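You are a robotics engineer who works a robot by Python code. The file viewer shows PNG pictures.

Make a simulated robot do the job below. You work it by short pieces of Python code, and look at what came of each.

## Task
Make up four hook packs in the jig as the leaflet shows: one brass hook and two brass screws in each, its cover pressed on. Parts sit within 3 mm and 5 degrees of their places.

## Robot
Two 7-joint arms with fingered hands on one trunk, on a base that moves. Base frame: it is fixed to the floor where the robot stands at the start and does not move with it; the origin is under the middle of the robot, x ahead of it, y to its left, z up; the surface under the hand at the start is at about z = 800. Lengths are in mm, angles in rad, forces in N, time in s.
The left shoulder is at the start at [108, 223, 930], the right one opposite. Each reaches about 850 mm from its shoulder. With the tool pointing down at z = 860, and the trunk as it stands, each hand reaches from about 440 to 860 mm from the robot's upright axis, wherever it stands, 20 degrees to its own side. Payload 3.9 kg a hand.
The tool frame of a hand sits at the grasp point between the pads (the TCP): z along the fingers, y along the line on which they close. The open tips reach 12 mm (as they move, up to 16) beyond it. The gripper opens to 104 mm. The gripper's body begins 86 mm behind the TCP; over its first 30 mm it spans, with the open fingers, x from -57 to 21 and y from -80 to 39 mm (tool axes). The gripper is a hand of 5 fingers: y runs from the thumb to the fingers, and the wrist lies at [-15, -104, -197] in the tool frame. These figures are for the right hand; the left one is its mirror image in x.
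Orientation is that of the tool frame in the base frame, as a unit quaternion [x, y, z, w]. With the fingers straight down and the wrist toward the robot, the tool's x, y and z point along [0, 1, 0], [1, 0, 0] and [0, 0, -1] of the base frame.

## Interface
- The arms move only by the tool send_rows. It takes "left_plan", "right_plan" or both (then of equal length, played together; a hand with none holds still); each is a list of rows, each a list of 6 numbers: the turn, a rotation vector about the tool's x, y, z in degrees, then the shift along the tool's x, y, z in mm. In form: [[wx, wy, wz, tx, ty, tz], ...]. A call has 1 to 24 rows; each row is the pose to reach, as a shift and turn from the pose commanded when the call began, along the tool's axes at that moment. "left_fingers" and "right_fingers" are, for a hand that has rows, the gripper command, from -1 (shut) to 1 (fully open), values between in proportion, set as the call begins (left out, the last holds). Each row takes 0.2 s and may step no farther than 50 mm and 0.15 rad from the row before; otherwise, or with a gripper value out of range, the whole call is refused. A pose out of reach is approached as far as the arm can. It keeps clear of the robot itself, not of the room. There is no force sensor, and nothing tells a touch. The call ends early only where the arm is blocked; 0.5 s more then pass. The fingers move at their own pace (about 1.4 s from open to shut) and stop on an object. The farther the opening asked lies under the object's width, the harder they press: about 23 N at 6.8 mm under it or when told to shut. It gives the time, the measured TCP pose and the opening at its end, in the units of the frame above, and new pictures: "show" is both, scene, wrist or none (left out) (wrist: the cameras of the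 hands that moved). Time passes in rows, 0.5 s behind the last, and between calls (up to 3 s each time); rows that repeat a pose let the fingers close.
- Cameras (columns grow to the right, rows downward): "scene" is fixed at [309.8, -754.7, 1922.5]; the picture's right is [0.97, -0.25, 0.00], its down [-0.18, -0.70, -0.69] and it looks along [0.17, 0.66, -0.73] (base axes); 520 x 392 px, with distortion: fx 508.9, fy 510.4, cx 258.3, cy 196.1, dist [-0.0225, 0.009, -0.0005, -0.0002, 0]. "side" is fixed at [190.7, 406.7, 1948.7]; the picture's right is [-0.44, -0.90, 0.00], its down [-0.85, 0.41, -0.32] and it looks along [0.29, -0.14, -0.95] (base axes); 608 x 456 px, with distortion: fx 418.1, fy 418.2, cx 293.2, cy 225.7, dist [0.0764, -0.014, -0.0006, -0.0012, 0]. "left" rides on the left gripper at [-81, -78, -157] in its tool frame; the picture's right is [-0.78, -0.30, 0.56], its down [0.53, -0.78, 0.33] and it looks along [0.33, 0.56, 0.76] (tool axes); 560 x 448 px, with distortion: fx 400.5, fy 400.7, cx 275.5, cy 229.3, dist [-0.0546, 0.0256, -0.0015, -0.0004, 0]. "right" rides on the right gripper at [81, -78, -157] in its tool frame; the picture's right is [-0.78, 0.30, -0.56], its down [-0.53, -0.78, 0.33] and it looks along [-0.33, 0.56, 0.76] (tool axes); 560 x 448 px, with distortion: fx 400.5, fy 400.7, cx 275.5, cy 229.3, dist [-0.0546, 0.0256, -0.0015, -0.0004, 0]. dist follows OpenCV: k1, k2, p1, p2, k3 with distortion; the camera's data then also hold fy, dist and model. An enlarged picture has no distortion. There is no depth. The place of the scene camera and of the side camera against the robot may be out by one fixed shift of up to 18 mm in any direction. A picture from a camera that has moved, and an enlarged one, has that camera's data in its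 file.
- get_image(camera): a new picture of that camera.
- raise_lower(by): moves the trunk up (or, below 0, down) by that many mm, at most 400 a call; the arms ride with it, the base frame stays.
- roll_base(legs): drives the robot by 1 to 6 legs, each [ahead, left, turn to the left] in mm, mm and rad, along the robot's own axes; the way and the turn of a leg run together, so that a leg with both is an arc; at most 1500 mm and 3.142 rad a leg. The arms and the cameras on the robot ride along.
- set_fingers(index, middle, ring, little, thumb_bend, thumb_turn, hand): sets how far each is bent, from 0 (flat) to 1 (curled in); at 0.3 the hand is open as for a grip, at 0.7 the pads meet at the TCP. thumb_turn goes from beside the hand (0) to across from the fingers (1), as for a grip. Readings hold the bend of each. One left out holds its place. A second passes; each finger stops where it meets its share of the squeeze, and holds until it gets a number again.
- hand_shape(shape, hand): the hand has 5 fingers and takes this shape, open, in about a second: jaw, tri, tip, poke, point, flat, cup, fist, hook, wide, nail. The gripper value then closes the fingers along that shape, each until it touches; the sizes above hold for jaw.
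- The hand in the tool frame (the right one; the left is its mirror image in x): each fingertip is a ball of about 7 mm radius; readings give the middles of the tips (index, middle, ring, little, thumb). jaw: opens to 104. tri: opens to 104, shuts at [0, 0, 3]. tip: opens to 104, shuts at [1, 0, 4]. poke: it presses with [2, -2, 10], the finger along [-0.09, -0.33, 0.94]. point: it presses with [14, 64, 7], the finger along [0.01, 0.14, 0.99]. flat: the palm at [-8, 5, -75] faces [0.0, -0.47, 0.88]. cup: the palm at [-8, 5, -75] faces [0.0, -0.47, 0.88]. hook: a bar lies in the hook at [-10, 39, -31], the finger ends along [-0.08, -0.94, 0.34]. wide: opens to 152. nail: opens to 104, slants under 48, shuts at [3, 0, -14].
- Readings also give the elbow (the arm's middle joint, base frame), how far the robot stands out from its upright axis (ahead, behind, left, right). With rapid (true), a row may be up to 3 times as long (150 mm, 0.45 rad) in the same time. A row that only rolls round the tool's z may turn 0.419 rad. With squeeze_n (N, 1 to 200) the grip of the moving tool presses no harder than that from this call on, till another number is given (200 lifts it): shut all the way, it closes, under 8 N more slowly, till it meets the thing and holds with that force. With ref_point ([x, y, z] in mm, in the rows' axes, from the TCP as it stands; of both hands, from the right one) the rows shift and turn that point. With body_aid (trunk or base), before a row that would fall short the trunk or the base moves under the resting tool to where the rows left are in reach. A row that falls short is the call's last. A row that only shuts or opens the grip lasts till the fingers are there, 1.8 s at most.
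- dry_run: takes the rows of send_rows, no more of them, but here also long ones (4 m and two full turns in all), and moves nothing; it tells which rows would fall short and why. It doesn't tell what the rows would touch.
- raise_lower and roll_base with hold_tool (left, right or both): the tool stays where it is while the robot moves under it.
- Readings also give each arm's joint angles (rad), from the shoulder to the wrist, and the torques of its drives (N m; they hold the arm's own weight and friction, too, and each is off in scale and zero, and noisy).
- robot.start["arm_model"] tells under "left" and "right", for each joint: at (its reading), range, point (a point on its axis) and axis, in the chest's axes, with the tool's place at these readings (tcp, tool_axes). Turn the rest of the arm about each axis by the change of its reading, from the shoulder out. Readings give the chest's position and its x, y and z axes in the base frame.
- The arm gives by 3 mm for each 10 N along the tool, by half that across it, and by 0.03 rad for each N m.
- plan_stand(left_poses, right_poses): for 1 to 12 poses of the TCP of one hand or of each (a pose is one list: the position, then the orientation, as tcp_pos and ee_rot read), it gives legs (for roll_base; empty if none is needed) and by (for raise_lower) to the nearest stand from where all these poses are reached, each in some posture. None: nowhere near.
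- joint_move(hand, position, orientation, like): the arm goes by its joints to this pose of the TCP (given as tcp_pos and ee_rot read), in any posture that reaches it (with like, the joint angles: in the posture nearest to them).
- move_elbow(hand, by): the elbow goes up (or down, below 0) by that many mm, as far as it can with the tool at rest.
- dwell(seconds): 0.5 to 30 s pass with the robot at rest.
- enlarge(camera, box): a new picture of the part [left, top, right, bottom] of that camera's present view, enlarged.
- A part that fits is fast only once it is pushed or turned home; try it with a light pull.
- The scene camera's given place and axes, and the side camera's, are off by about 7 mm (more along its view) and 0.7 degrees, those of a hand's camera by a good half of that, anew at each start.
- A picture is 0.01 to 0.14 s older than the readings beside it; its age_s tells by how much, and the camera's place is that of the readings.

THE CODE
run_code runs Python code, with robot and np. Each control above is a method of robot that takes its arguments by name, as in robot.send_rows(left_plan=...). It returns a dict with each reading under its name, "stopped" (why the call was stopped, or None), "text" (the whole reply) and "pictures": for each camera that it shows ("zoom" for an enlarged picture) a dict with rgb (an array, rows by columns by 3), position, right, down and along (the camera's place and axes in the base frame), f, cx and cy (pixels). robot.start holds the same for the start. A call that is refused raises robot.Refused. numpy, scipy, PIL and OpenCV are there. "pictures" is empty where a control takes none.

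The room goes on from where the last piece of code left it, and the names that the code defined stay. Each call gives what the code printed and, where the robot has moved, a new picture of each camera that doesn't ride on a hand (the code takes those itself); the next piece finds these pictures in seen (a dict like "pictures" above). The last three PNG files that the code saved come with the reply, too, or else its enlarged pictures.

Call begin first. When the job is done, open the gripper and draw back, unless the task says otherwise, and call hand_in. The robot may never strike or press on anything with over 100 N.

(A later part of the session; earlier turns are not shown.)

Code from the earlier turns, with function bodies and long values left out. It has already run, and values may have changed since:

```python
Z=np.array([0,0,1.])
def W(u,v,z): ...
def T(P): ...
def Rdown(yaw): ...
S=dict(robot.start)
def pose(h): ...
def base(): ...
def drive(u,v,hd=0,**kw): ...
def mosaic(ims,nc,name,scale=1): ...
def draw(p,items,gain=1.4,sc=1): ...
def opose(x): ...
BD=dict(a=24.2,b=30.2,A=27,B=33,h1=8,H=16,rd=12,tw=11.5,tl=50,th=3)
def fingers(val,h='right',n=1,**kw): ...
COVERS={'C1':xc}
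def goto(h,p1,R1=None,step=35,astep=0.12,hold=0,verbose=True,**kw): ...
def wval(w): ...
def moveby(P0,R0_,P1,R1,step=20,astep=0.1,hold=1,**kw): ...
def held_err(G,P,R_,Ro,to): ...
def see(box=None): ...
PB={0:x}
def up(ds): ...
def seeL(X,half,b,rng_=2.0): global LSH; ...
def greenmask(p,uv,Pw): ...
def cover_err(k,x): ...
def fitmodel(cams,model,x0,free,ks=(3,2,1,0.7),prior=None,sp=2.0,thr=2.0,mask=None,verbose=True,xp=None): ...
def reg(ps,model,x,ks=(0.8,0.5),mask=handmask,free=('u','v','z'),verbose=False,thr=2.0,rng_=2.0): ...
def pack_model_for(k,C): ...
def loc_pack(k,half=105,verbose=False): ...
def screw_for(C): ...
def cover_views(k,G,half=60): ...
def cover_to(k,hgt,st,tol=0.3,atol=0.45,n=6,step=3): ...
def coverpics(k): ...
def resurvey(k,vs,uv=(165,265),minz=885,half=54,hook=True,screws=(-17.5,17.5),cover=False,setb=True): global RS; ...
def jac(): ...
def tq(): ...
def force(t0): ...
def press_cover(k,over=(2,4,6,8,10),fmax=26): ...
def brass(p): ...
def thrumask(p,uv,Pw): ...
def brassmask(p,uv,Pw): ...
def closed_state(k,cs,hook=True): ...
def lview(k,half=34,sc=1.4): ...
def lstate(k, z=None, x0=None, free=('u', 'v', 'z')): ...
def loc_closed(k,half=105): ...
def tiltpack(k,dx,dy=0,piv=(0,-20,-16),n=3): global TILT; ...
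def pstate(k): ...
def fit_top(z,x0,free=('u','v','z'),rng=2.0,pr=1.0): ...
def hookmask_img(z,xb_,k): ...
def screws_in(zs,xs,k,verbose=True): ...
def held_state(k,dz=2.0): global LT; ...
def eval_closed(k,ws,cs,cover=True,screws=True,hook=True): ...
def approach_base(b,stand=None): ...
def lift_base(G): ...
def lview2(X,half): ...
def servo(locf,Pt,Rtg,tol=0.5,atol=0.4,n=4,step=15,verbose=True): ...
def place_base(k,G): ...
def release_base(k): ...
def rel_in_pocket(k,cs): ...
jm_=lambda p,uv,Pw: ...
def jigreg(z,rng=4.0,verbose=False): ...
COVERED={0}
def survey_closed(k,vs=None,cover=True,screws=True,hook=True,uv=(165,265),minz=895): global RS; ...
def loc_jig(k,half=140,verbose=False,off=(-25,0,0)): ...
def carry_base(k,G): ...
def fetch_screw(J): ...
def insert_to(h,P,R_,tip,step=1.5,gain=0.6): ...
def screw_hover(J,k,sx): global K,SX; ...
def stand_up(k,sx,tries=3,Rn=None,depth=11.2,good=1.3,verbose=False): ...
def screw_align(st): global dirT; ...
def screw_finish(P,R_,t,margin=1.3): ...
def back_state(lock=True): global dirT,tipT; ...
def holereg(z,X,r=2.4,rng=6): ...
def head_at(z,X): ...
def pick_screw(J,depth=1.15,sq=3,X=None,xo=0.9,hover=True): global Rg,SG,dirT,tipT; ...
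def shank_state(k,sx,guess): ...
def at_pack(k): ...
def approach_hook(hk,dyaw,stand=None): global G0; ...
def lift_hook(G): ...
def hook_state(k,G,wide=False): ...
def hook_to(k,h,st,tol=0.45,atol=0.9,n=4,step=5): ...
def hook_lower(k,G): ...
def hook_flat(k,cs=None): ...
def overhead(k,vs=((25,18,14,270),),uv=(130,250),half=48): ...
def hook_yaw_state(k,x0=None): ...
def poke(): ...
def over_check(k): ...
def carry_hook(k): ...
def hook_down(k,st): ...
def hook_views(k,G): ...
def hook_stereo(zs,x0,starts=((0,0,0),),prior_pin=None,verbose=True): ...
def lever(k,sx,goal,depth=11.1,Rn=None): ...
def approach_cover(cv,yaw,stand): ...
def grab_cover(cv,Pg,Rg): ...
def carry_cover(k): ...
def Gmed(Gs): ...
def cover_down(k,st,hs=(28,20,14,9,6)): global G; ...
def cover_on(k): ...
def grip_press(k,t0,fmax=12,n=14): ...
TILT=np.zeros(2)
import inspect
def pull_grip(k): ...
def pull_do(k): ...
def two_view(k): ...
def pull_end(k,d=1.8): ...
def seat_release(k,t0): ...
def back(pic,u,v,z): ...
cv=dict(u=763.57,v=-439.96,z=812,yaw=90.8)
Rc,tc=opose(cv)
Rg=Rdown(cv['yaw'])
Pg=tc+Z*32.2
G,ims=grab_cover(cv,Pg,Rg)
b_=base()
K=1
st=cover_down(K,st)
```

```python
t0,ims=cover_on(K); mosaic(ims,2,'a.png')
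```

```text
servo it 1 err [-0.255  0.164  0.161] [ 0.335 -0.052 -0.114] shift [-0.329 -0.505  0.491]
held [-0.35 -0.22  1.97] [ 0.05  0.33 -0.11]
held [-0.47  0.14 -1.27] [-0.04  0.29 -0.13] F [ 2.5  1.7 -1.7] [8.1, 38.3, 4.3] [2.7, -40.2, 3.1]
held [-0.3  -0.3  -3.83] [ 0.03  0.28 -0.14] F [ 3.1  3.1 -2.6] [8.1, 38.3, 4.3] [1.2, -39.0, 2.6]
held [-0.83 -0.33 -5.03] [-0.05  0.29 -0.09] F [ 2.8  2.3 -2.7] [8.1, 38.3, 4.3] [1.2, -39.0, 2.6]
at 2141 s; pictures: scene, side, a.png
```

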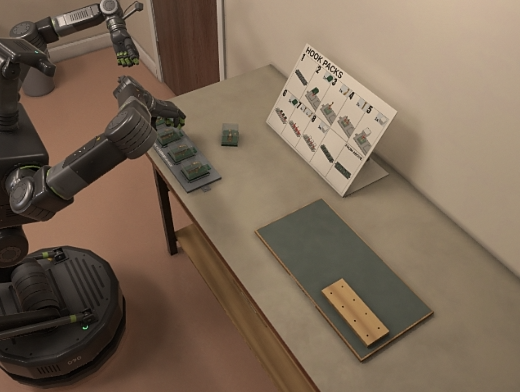

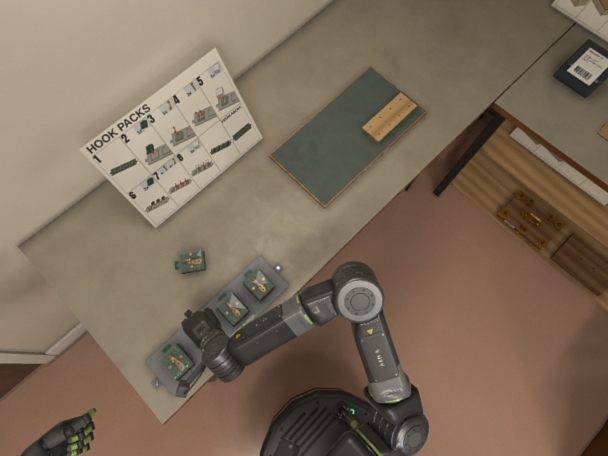

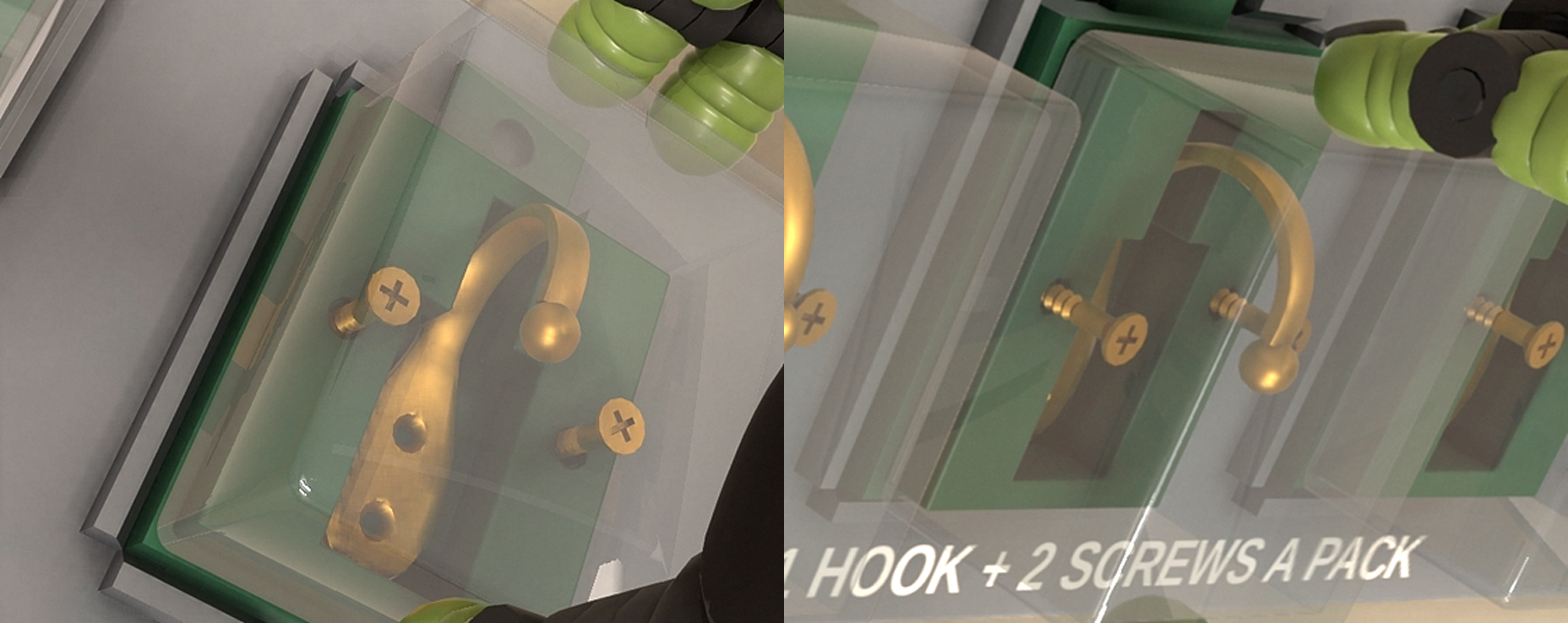

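```python
TILT[:]=0
r=held_state(K,0.0); print(type(r),len(r))
try: mosaic(r[0] if isinstance(r[0],list) else r[1],2,'a.png')
except Exception as e: print(e,[type(q) for q in r])
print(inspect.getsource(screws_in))
```

```text
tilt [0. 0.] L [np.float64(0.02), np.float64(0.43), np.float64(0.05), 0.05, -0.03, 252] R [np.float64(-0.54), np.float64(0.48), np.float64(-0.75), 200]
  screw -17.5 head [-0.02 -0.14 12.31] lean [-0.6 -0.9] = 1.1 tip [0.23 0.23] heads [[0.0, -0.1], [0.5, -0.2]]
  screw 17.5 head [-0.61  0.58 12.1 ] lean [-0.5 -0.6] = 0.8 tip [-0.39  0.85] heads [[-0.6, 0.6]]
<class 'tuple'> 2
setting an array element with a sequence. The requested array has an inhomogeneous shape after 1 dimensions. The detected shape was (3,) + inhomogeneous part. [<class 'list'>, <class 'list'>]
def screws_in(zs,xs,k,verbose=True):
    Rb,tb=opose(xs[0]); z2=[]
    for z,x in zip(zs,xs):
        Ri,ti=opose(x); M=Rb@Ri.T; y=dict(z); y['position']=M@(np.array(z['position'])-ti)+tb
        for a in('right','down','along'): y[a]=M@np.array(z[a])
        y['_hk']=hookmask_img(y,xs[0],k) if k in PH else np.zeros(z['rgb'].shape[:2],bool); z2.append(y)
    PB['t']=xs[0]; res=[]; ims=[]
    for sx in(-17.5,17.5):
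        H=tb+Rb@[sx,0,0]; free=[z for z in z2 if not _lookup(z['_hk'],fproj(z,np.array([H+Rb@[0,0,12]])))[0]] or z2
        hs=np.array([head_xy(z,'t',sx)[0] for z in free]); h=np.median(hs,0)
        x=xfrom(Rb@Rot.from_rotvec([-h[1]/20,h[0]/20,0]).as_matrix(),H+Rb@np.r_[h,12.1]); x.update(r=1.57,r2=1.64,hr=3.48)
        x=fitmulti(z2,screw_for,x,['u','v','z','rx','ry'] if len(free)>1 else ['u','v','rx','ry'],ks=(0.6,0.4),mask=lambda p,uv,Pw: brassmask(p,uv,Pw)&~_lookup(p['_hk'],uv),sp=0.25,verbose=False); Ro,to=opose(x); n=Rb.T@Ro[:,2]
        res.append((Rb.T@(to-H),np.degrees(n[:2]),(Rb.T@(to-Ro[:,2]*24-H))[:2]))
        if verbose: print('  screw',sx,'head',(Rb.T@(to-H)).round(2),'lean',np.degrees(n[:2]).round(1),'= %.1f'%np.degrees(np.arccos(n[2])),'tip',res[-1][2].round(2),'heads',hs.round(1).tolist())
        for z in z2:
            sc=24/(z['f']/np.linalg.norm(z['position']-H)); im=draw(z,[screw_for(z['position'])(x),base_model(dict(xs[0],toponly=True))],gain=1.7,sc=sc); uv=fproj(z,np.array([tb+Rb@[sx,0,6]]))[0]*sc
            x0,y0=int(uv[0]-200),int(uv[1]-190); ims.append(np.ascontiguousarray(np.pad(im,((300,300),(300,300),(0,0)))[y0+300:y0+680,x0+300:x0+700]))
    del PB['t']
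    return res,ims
at 2141 s; pictures: 6958_zoom.png, 6960_zoom.png
```

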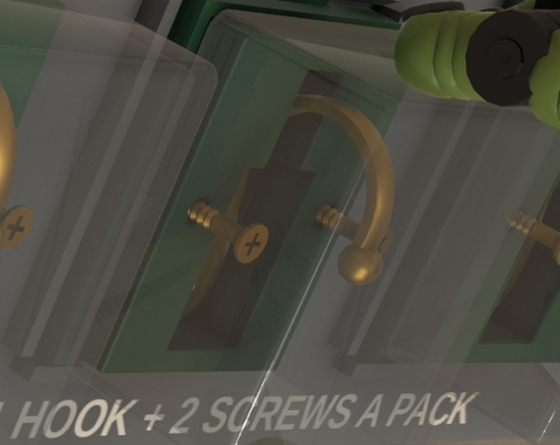

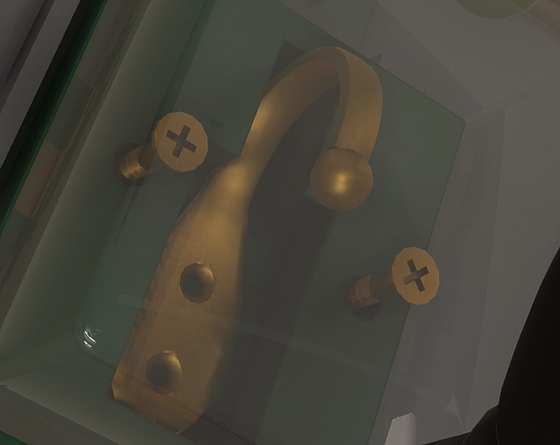

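```python
Rb,tb=opose(PB[K]); p,z,P,R_,s=loc_pack(K); e,er=held_err(G,P,R_,Rb,tb); print(e)
d=np.r_[-e[:2]*0.55,-6.8-e[2]]; moveby(P,R_,P+Rb@d,R_,step=0.4,hold=2)
p,z,P,R_,s=loc_pack(K); e,er=held_err(G,P,R_,Rb,tb); print('held',e.round(2),er.round(2),force(t0).round(1))
if abs(e[:2]).max()<0.75:
    ims=seat_release(K,t0); mosaic(ims,2,'a.png')
```

```text
[-0.92  -0.581 -4.709]
held [-0.22  0.49 -7.4 ] [ 0.04  0.34 -0.04] [ 3.   2.5 -1.5]
held [ 0.12  0.63 -8.25] [ 0.04  0.38 -0.05] F [2.7 2.8 0.6]
base {'u': np.float64(0.67), 'v': np.float64(0.96), 'z': np.float64(0.52)} 271 heads [[0.51, -0.26], [-0.39, 0.51]]
base {'u': np.float64(-1.75), 'v': np.float64(0.63), 'z': np.float64(1.28)} 285 heads [[0.5, -0.2], [-0.25, 0.5]]
at 2149 s; pictures: scene, side, a.png
```

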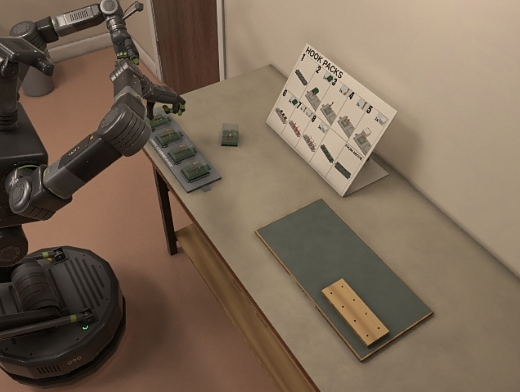

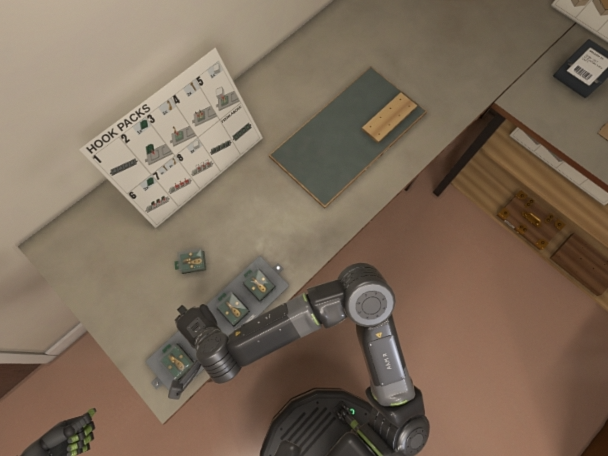

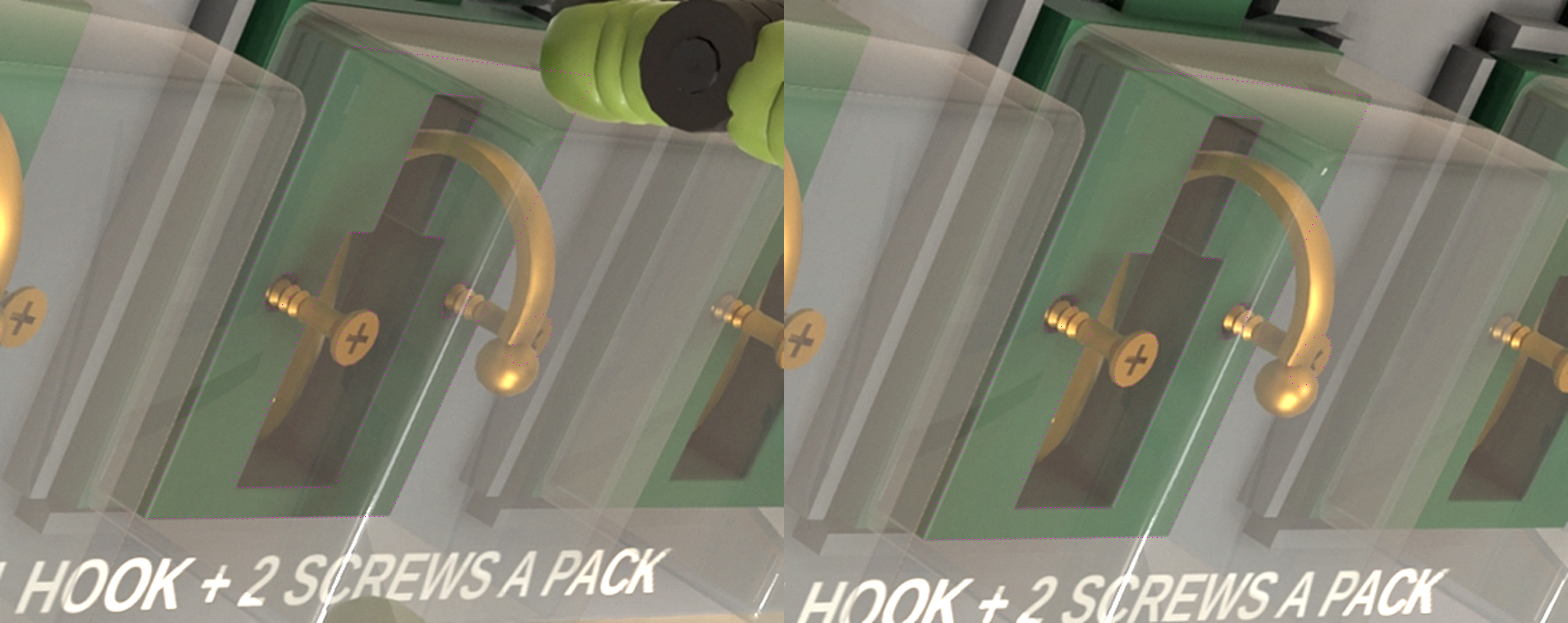

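```python
COVERED.add(1)
ims,t0,done=press_cover(K,over=(2,4,6,8,10,12,14,16),fmax=25)
up(list(np.arange(2,done+1,2.5))+[done+5,done+15,done+30,done+50])
PBold={k:dict(PB[k]) for k in PB}
r=survey_closed(K); print(PB[K])
mosaic(ims+list(r)[:3],3,'a.png')
```

```text
shift [ 0.383 -1.438 -0.163] tip [2.2, 0.9, 3.0]
ball rel top [-0.865  0.118  2.794]
2 [515.942 437.161 866.1  ] F [ 0.8 -0.3  2.6] tip [1.6, -1.0, 3.0]
4 [515.624 437.475 866.   ] F [ 1.9 -0.6  6.1] tip [2.0, 0.6, 3.1]
6 [517.718 436.479 864.6  ] F [ 4.1 -1.5  8. ] tip [3.0, -3.5, 2.9]
8 [516.67  437.135 863.3  ] F [1.2 1.1 7.3] tip [3.6, -7.9, 0.4]
10 [517.017 437.233 862.6  ] F [3.1 1.6 9.6] tip [3.8, -7.3, -1.2]
12 [516.763 437.42  862.6  ] F [ 2.2  1.1 12.8] tip [3.8, -7.3, -1.2]
14 [516.667 437.451 862.3  ] F [ 0.5 -1.7 17.6] tip [3.7, -7.0, -0.7]
16 [516.511 437.292 862.8  ] F [ 3.2 -0.8 18.6] tip [3.6, -8.9, -1.4]
base in pocket [-0.09  0.68  0.  ] yaw 0.08 tilt 0.02 -0.00 [254, 311, 224]
hook off [-1.06 -0.73 -0.16] [ 0.6 -0.4  0.2]
  screw -17.5 head [ 0.54  1.36 12.17] lean [0.7 3.3] = 3.4 tip [ 0.26 -0.04] heads [[0.6, 1.3], [0.5, 1.6], [0.4, 1.3]]
  screw 17.5 head [ 1.52  0.3  12.22] lean [5. 0.] = 5.0 tip [-0.56  0.29] heads [[1.7, 0.5], [1.5, 0.5], [1.4, 0.3]]
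cover (array([-0.04 , -0.135, -7.814]), array([-0.43 , -0.014,  0.047])) (42, 0.09310456825285025, 1)
{'u': np.float64(515.025921770666), 'v': np.float64(437.86574176455315), 'z': np.float64(825.9944310886116), 'yaw': 0.46309947998049766}
at 2176 s; pictures: scene, side, a.png
```

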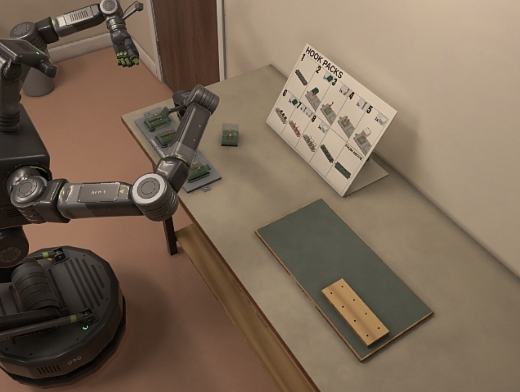

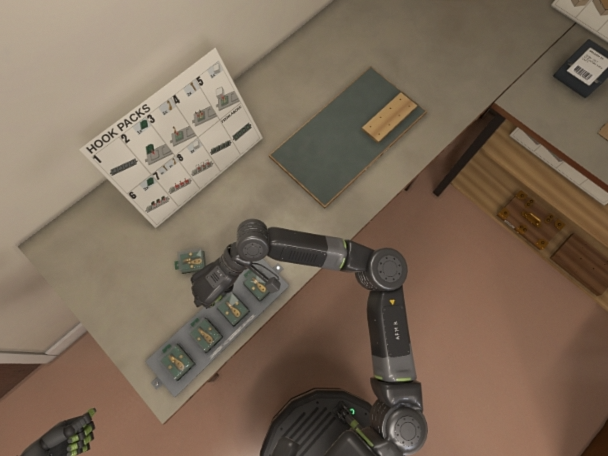

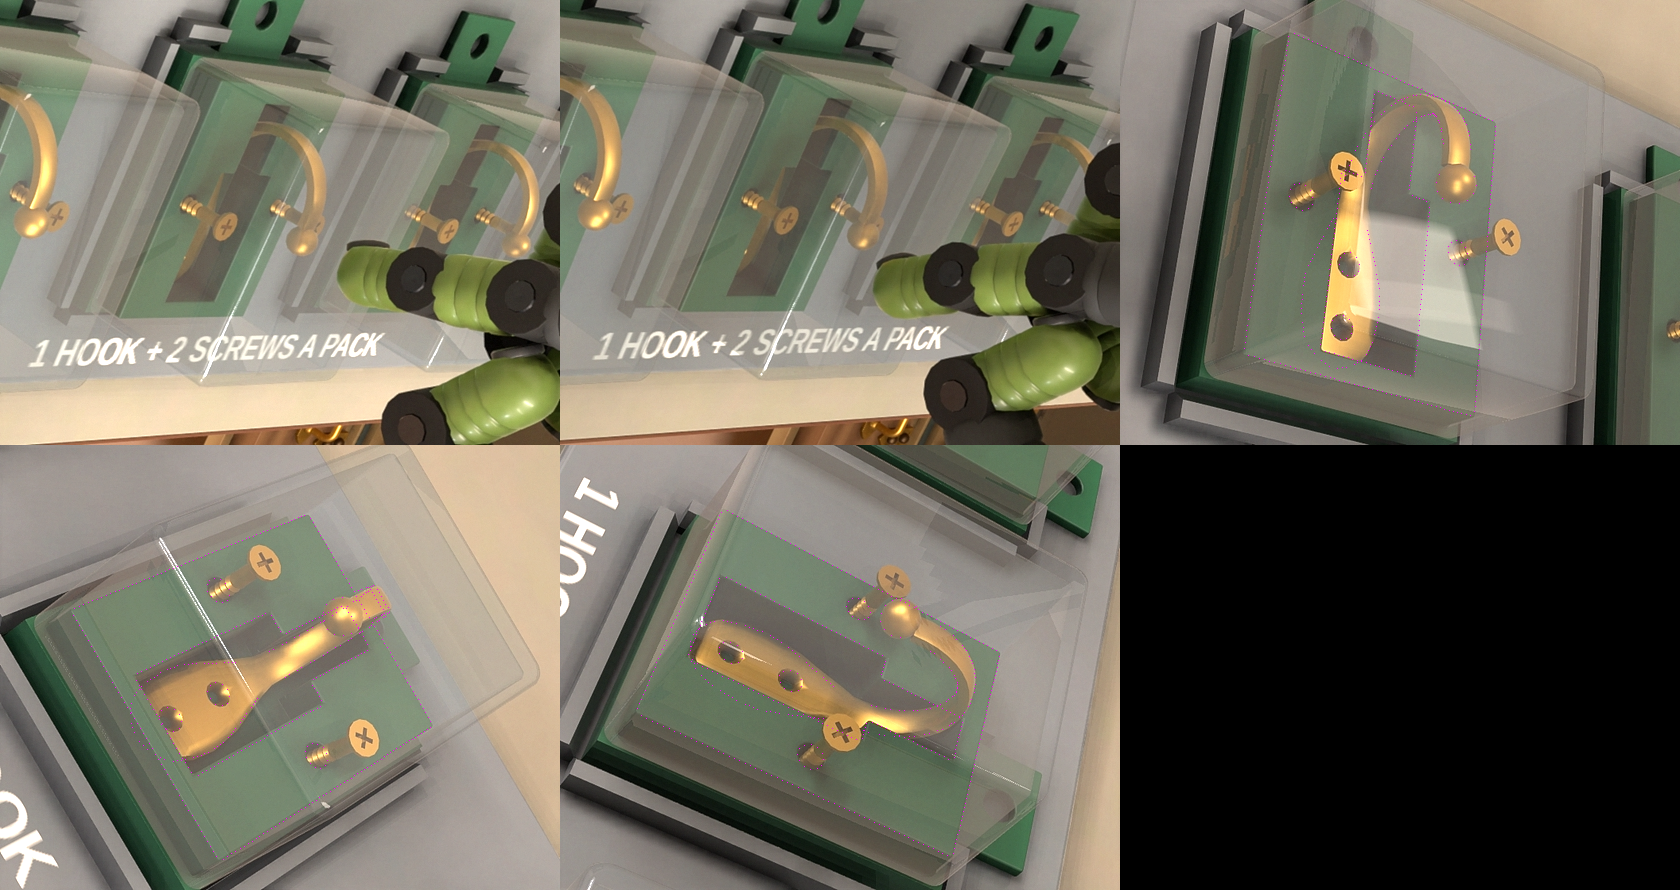

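```python
a=pull_grip(K)
fingers(wval(61.5),n=6,squeeze_n=3); fingers(wval(61.5),n=3,squeeze_n=10); print(S['right_gripper_width'])
TILT[:]=0
r0=held_state(K,0.0); a,_=lstate(K); z0=T(pose('right')[0])[2]
up((0.4,0.8,1.2,1.6,1.6,1.6)); print('tcp up',T(pose('right')[0])[2]-z0)
r1=held_state(K,1.0); b,_=lstate(K)
mosaic([a,b],2,'a.png')
```

```text
shift [-0.169  0.378 -0.131]
servo it 1 err [-0.209  0.393  0.046] [0.109 0.137 0.053] shift [ 0.011 -0.237 -0.127]
err [-0.395 -0.206  0.046]
base {'u': np.float64(-0.23), 'v': np.float64(2.06), 'z': np.float64(0.28)} 275 heads [[0.82, 1.35], [1.48, 0.37]]
62.4
tilt [0. 0.] L [np.float64(-0.05), np.float64(2.36), np.float64(0.57), 0.03, -0.14, 241] R [np.float64(-0.06), np.float64(0.26), np.float64(0.23), 212]
  screw -17.5 head [ 0.56  1.49 12.26] lean [0.9 3. ] = 3.1 tip [0.16 0.23] heads [[0.6, 1.5], [0.9, 1.4]]
  screw 17.5 head [ 1.63  0.45 12.1 ] lean [5.2 0.2] = 5.2 tip [-0.56  0.37] heads [[1.7, 0.5]]
base {'u': np.float64(0.07), 'v': np.float64(2.69), 'z': np.float64(0.79)} 256 heads [[0.81, 1.36], [1.36, 0.42]]
tcp up -0.20000000000004547
tilt [0. 0.] L [np.float64(1.19), np.float64(-2.1), np.float64(3.07), -0.54, -0.44, 115] R [np.float64(0.1), np.float64(-0.25), np.float64(0.09), 164]
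  screw -17.5 head [-0.52 -1.29 12.  ] lean [ 3.  -3.1] = 4.3 tip [-1.78  0.  ] heads [[0.7, 1.6], [-2.1, -2.8]]
  screw 17.5 head [ 1.66  0.43 12.1 ] lean [5.4 0.3] = 5.4 tip [-0.61  0.31] heads [[1.7, 0.5]]
base {'u': np.float64(0.1), 'v': np.float64(2.84), 'z': np.float64(1.41)} 249 heads [[0.82, 1.54], [1.25, 0.63]]
at 2191 s; pictures: scene, side, a.png
```

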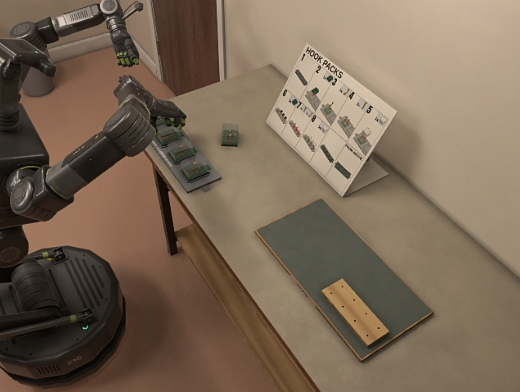

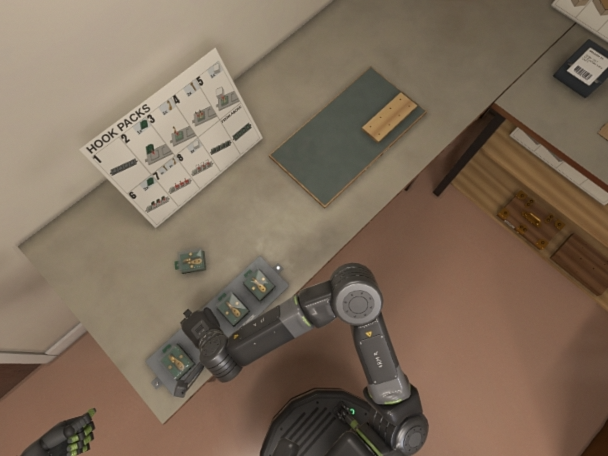

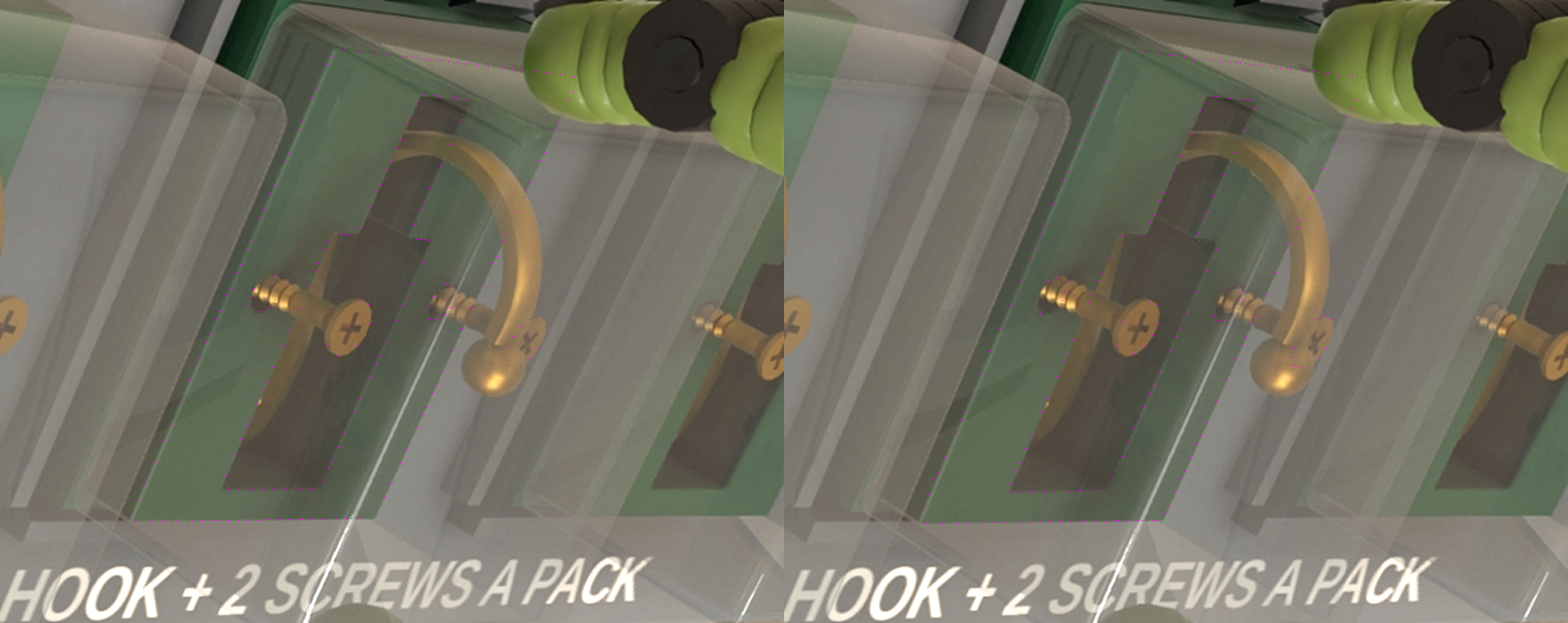

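```python
up((0.4,0.8,1.2,1.5,1.5,1.5)); print('tcp up',T(pose('right')[0])[2]-z0)
b,xb=lstate(K,x0=dict(PB[K],v=PB[K]['v']+2.8,z=PB[K]['z']+2.6))
mosaic([a,b],2,'a.png')
```

```text
tcp up 1.3999999999999773
base {'u': np.float64(-0.75), 'v': np.float64(0.71), 'z': np.float64(1.77)} 219 heads [[1.55, 1.38], [1.02, 1.03]]
at 2192 s; pictures: scene, side, a.png
```

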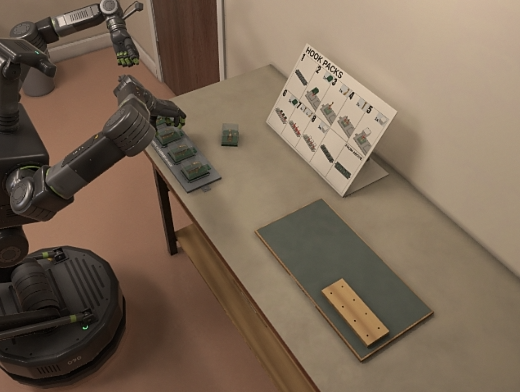

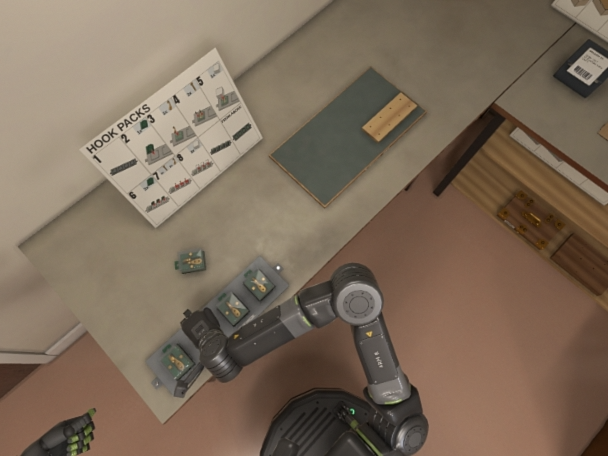

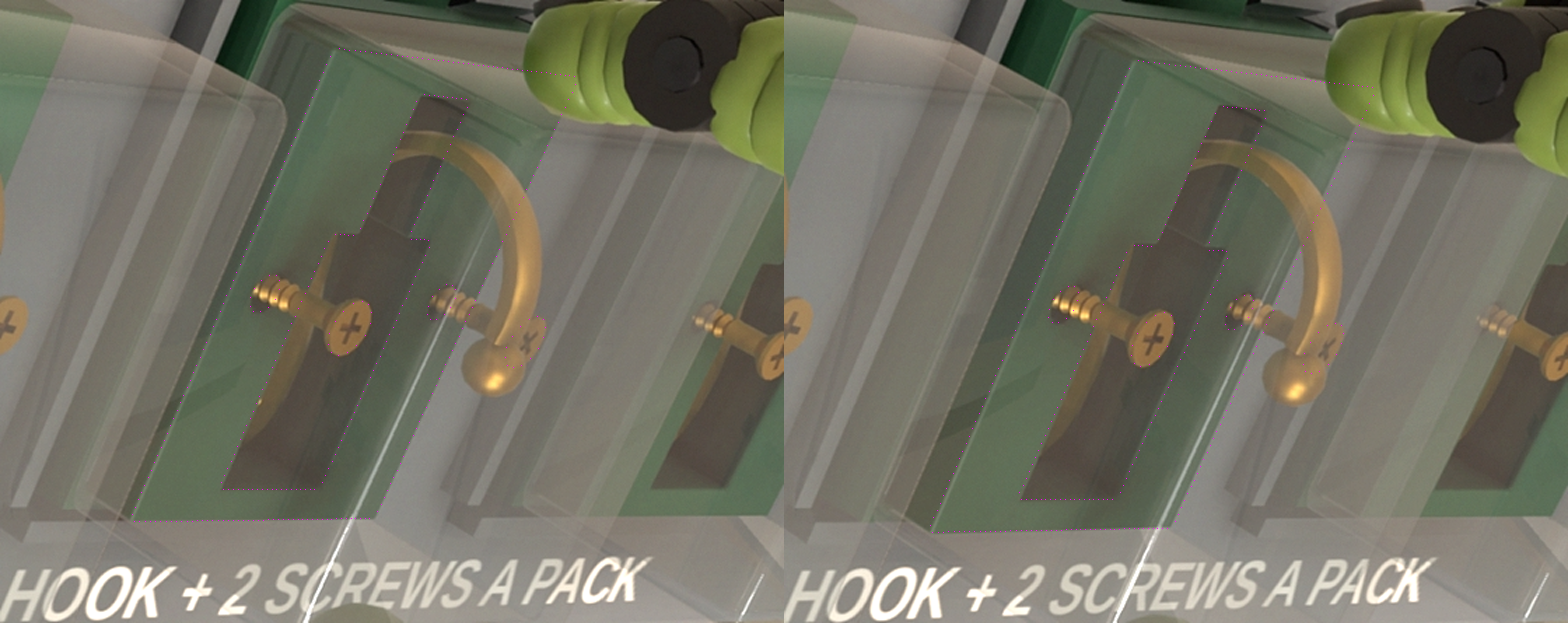

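```python
up([-x for x in np.linspace(0,3.7,13)[1:]]+[-3.7,-3.7]); print(T(pose('right')[0])[2]-z0)
Rb,tb=opose(PB[K])
b,xb=lstate(K,x0=dict(PB[K],v=PB[K]['v']+2.5,z=PB[K]['z']+0.7))
seeL(tb+Z*8,42,PB[K],rng_=5); b,xb=lstate(K)
TILT[:]=0; r=held_state(K,0.0); mosaic([b]+r[1],3,'a.png')
```

```text
-0.8000000000000682
base {'u': np.float64(0.19), 'v': np.float64(3.49), 'z': np.float64(0.9)} 264 heads [[1.1, 1.24], [1.35, 0.66]]
base {'u': np.float64(0.73), 'v': np.float64(2.01), 'z': np.float64(1.46)} 268 heads [[1.07, 1.29], [1.47, 0.74]]
tilt [0. 0.] L [np.float64(0.61), np.float64(1.84), np.float64(1.35), 0.22, -0.18, 266] R [np.float64(-0.05), np.float64(1.03), np.float64(-0.04), 201]
  screw -17.5 head [ 0.9   1.48 12.22] lean [1.6 2.8] = 3.2 tip [0.23 0.3 ] heads [[0.9, 1.5], [1.2, 1.4]]
  screw 17.5 head [ 1.61  0.86 12.1 ] lean [4.7 1.3] = 4.9 tip [-0.37  0.34] heads [[1.7, 0.9]]
at 2195 s; pictures: scene, side
```

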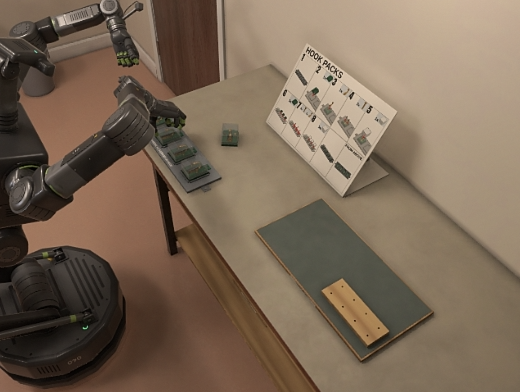

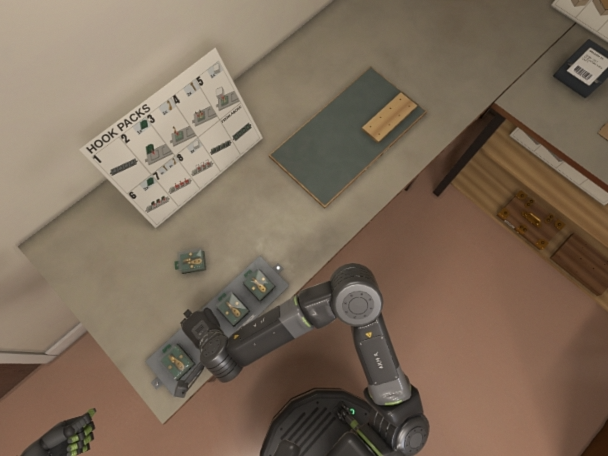

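```python
print(BD)
seeL(tb+Z*8,42,PB[K],rng_=5)
def hs(k,dz):
    r=held_state(k,dz); return r
r=hs(K,0)
for i in range(4):
    tiltpack(K,-0.7,0,piv=(0,BD['tl']-3,-16),n=3)
    r=hs(K,abs(TILT[0])*np.pi/180*(BD['tl']-3))
mosaic(r[1],2,'a.png')
```

```text
{'a': 24.3, 'b': 30.3, 'A': 27, 'B': 33, 'h1': 8, 'H': 16, 'rd': 10.4, 'tw': 11.6, 'tl': 50.8, 'th': 3}
tilt [0. 0.] L [np.float64(0.65), np.float64(1.87), np.float64(1.38), 0.21, -0.16, 266] R [np.float64(0.0), np.float64(0.98), np.float64(-0.12), 216]
  screw -17.5 head [ 0.88  1.47 12.22] lean [1.6 2.8] = 3.2 tip [0.23 0.29] heads [[0.9, 1.5], [1.2, 1.4]]
  screw 17.5 head [ 1.61  0.85 12.1 ] lean [4.7 1.2] = 4.9 tip [-0.36  0.33] heads [[1.7, 0.9]]
tilt [-0.7  0. ] L [np.float64(0.75), np.float64(2.41), np.float64(1.8), 0.04, -0.07, 273] R [np.float64(-0.51), np.float64(0.36), np.float64(0.66), 214]
  screw -17.5 head [ 0.81  1.43 12.26] lean [1.4 2.8] = 3.2 tip [0.22 0.24] heads [[0.9, 1.5], [1.1, 1.3]]
  screw 17.5 head [ 1.58  0.83 12.1 ] lean [4.9 1.5] = 5.1 tip [-0.46  0.21] heads [[1.7, 0.9]]
tilt [-1.4  0. ] L [np.float64(0.95), np.float64(2.12), np.float64(2.15), -0.44, 0.04, 272] R [np.float64(0.15), np.float64(0.64), np.float64(0.71), 223]
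  screw -17.5 head [ 0.82  1.45 12.26] lean [1.4 2.9] = 3.2 tip [0.24 0.25] heads [[0.8, 1.5], [1.2, 1.3]]
  screw 17.5 head [ 1.6   0.89 12.1 ] lean [4.9 1.6] = 5.2 tip [-0.45  0.22] heads [[1.7, 1.0]]
tilt [-2.1  0. ] L [np.float64(1.22), np.float64(2.53), np.float64(3.06), -1.14, 0.11, 272] R [np.float64(-0.19), np.float64(0.57), np.float64(1.12), 175]
  screw -17.5 head [ 0.79  1.4  12.24] lean [1.2 2.7] = 2.9 tip [0.28 0.27] heads [[0.8, 1.4], [1.1, 1.3]]
  screw 17.5 head [ 1.55  0.89 12.1 ] lean [5.3 0.5] = 5.3 tip [-0.66  0.68] heads [[1.6, 0.9]]
tilt [-2.8  0. ] L [np.float64(1.54), np.float64(2.27), np.float64(4.24), -2.44, 0.52, 244] R [np.float64(0.45), np.float64(0.53), np.float64(2.17), 224]
  screw -17.5 head [ 0.85  1.37 12.23] lean [1.3 2.6] = 2.9 tip [0.32 0.26] heads [[0.9, 1.4], [1.1, 1.3]]
  screw 17.5 head [ 1.58  0.84 12.1 ] lean [5.1 0.8] = 5.1 tip [-0.54  0.5 ] heads [[1.7, 0.9]]
at 2200 s; pictures: scene, side, a.png
```

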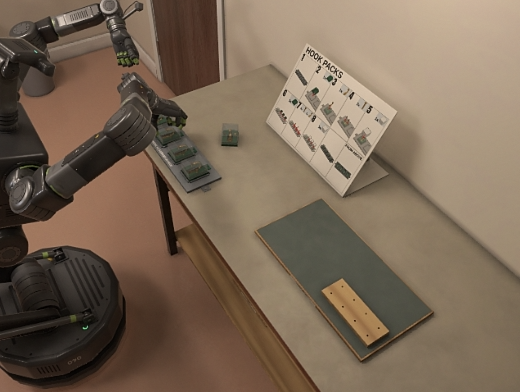

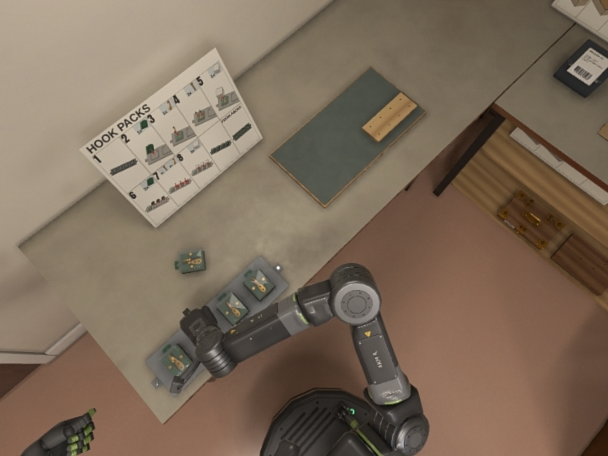

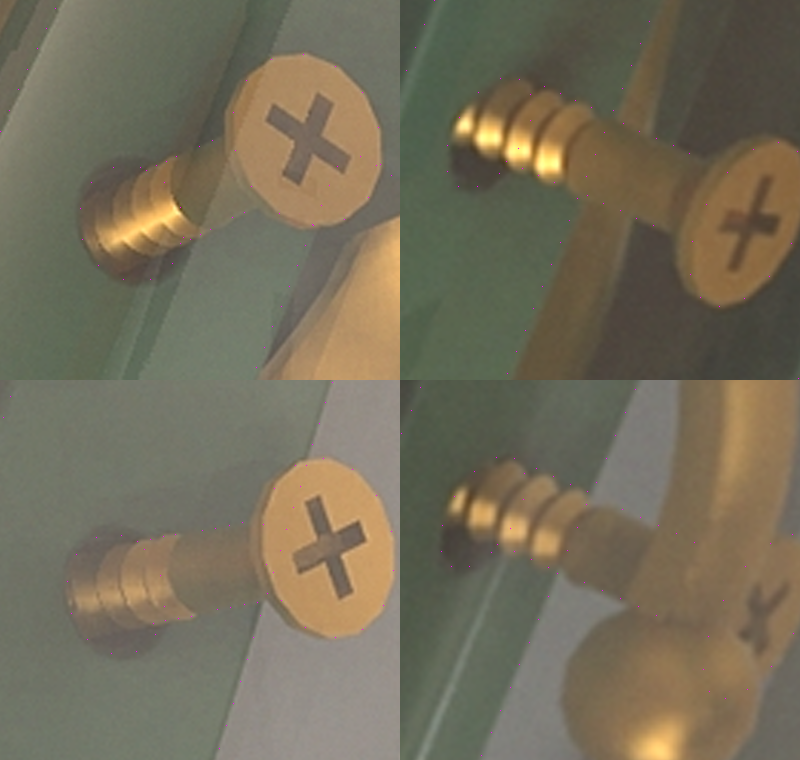

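```python
for i in range(4): tiltpack(K,0.7,0,piv=(0,BD['tl']-3,-16),n=3)
r=hs(K,0)
for i in range(5):
    tiltpack(K,0,-0.5,piv=(-27,0,-16),n=3)
    r=hs(K,abs(TILT[1])*np.pi/180*27)
    if r[0][1][0][0]<0.6: break
mosaic(r[1],2,'a.png')
```

```text
tilt [0. 0.] L [np.float64(0.59), np.float64(1.49), np.float64(1.51), -0.05, -0.06, 273] R [np.float64(-0.14), np.float64(0.54), np.float64(0.94), 215]
  screw -17.5 head [ 0.6   1.25 12.22] lean [0.8 2.6] = 2.7 tip [0.25 0.15] heads [[0.6, 1.3], [0.9, 1.1]]
  screw 17.5 head [ 1.55  0.8  12.1 ] lean [4.9 1.1] = 5.0 tip [-0.51  0.34] heads [[1.6, 0.9]]
tilt [ 0.  -0.5] L [np.float64(0.34), np.float64(1.48), np.float64(1.4), -0.3, -0.07, 280] R [np.float64(-0.23), np.float64(0.84), np.float64(1.01), 173]
  screw -17.5 head [ 0.68  1.06 12.2 ] lean [1.  2.5] = 2.7 tip [0.25 0.02] heads [[0.7, 1.1], [1.0, 1.0]]
  screw 17.5 head [ 1.52  0.88 12.1 ] lean [4.5 0.9] = 4.6 tip [-0.34  0.5 ] heads [[1.6, 0.9]]
tilt [ 0. -1.] L [np.float64(0.56), np.float64(1.96), np.float64(1.59), -0.09, -0.32, 274] R [np.float64(-0.68), np.float64(1.57), np.float64(0.4), 167]
  screw -17.5 head [ 0.95  1.23 12.2 ] lean [1.5 2.6] = 3.0 tip [0.31 0.15] heads [[1.0, 1.3], [1.2, 1.1]]
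  screw 17.5 head [ 1.5   0.92 12.1 ] lean [4.5 1.7] = 4.8 tip [-0.37  0.19] heads [[1.6, 1.0]]
tilt [ 0.  -1.5] L [np.float64(0.64), np.float64(2.26), np.float64(1.63), 0.14, -0.29, 270] R [np.float64(-0.68), np.float64(0.8), np.float64(0.38), 175]
  screw -17.5 head [ 0.87  1.42 12.24] lean [1.3 2.7] = 3.0 tip [0.32 0.3 ] heads [[0.9, 1.5], [1.2, 1.3]]
  screw 17.5 head [ 1.52  0.87 12.1 ] lean [4.5 1.8] = 4.8 tip [-0.35  0.14] heads [[1.6, 0.9]]
tilt [ 0. -2.] L [np.float64(0.68), np.float64(2.34), np.float64(1.66), 0.15, -0.16, 271] R [np.float64(-0.52), np.float64(0.58), np.float64(0.09), 156]
  screw -17.5 head [ 0.76  1.42 12.28] lean [1.1 2.5] = 2.8 tip [0.3  0.36] heads [[0.8, 1.5], [1.2, 1.3]]
  screw 17.5 head [ 1.49  0.9  12.1 ] lean [4.7 1.6] = 5.0 tip [-0.49  0.21] heads [[1.6, 1.0]]
tilt [ 0.  -2.5] L [np.float64(0.73), np.float64(2.41), np.float64(2.0), 0.06, -1.04, 254] R [np.float64(-1.29), np.float64(0.78), np.float64(0.59), 183]
  screw -17.5 head [-1.17  1.43 12.21] lean [-3.2  3. ] = 4.4 tip [0.17 0.18] heads [[-1.1, 1.5], [-0.7, 1.3]]
  screw 17.5 head [ 1.55  0.84 12.1 ] lean [5.  1.6] = 5.3 tip [-0.54  0.15] heads [[1.6, 0.9]]
at 2210 s; pictures: scene, side, a.png
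```

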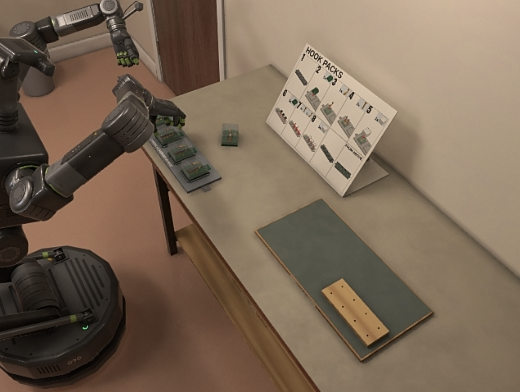

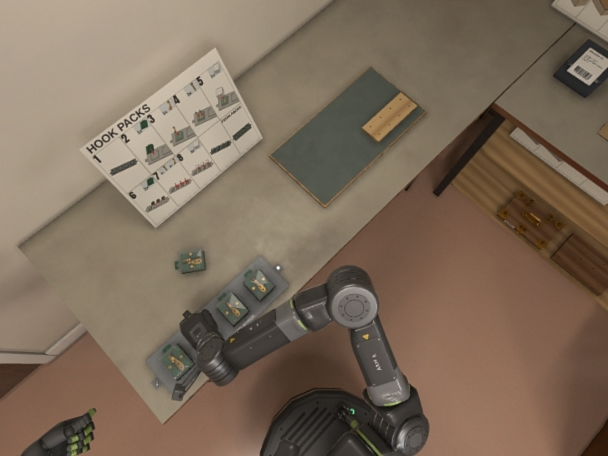

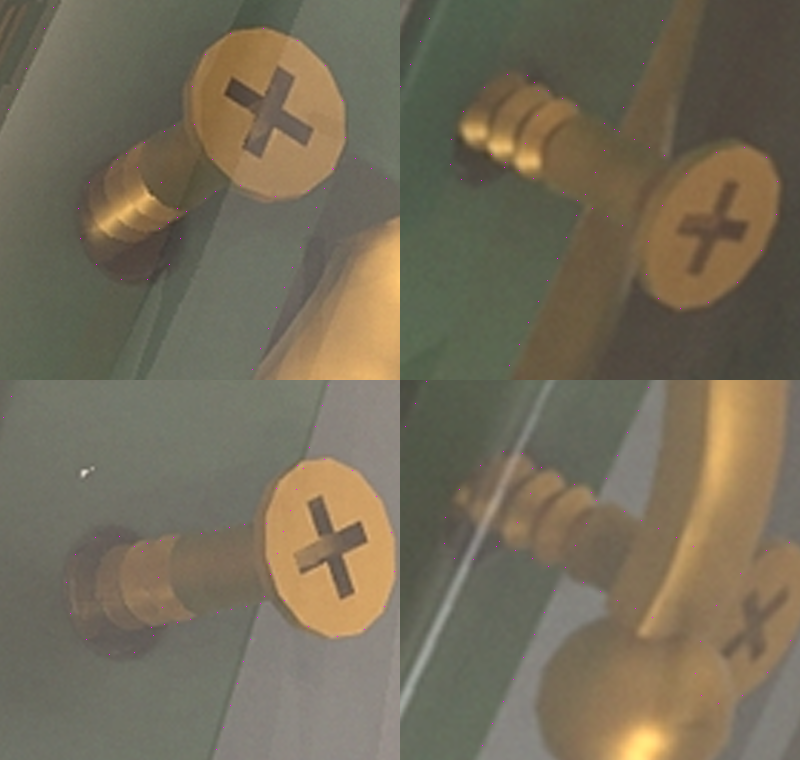

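```python
for i in range(6):
    tiltpack(K,0.12,-0.45,piv=(-33,-33,-16),n=3)
    r=hs(K,abs(LT[1])*np.pi/180*27+0.5)
    if r[0][1][0][0]<0.6: break
mosaic(r[1],2,'a.png')
```

```text
tilt [ 0.12 -2.95] L [np.float64(0.86), np.float64(2.82), np.float64(2.19), 0.2, -0.99, 251] R [np.float64(-0.84), np.float64(1.0), np.float64(0.49), 177]
  screw -17.5 head [-1.28  1.45 12.29] lean [-3.3  3. ] = 4.5 tip [0.09 0.19] heads [[-1.2, 1.6], [-0.7, 1.3]]
  screw 17.5 head [ 1.54  0.9  12.1 ] lean [4.8 2. ] = 5.2 tip [-0.47  0.06] heads [[1.6, 1.0]]
tilt [ 0.24 -3.4 ] L [np.float64(0.38), np.float64(3.44), np.float64(2.68), 0.01, -3.19, 217] R [np.float64(0.03), np.float64(0.98), np.float64(0.88), 197]
  screw -17.5 head [-1.04  1.34 12.79] lean [-2.9  1.9] = 3.5 tip [0.19 0.54] heads [[-0.8, 1.6], [0.4, 1.1]]
  screw 17.5 head [ 1.7   0.79 12.1 ] lean [5.  0.8] = 5.1 tip [-0.4   0.44] heads [[1.7, 0.8]]
tilt [ 0.36 -3.85] L [np.float64(0.8), np.float64(2.96), np.float64(2.63), 0.2, -1.98, 254] R [np.float64(0.14), np.float64(0.8), np.float64(0.23), 173]
  screw -17.5 head [-1.26  1.43 12.27] lean [-3.2  3.1] = 4.4 tip [0.08 0.14] heads [[-1.2, 1.5], [-0.7, 1.3]]
  screw 17.5 head [ 1.52  0.91 12.1 ] lean [4.8 2. ] = 5.2 tip [-0.47  0.06] heads [[1.6, 1.0]]
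tilt [ 0.48 -4.3 ] L [np.float64(0.59), np.float64(3.19), np.float64(2.69), 0.15, -3.85, 205] R [np.float64(0.4), np.float64(1.07), np.float64(0.81), 214]
  screw -17.5 head [-1.01  1.38 12.97] lean [-2.5  1.9] = 3.2 tip [0.06 0.58] heads [[-0.8, 1.6], [0.5, 1.0]]
  screw 17.5 head [-0.48  0.41 12.1 ] lean [-1.3 -0.2] = 1.3 tip [0.04 0.48] heads [[-0.5, 0.4]]
at 2215 s; pictures: scene, side, a.png
```

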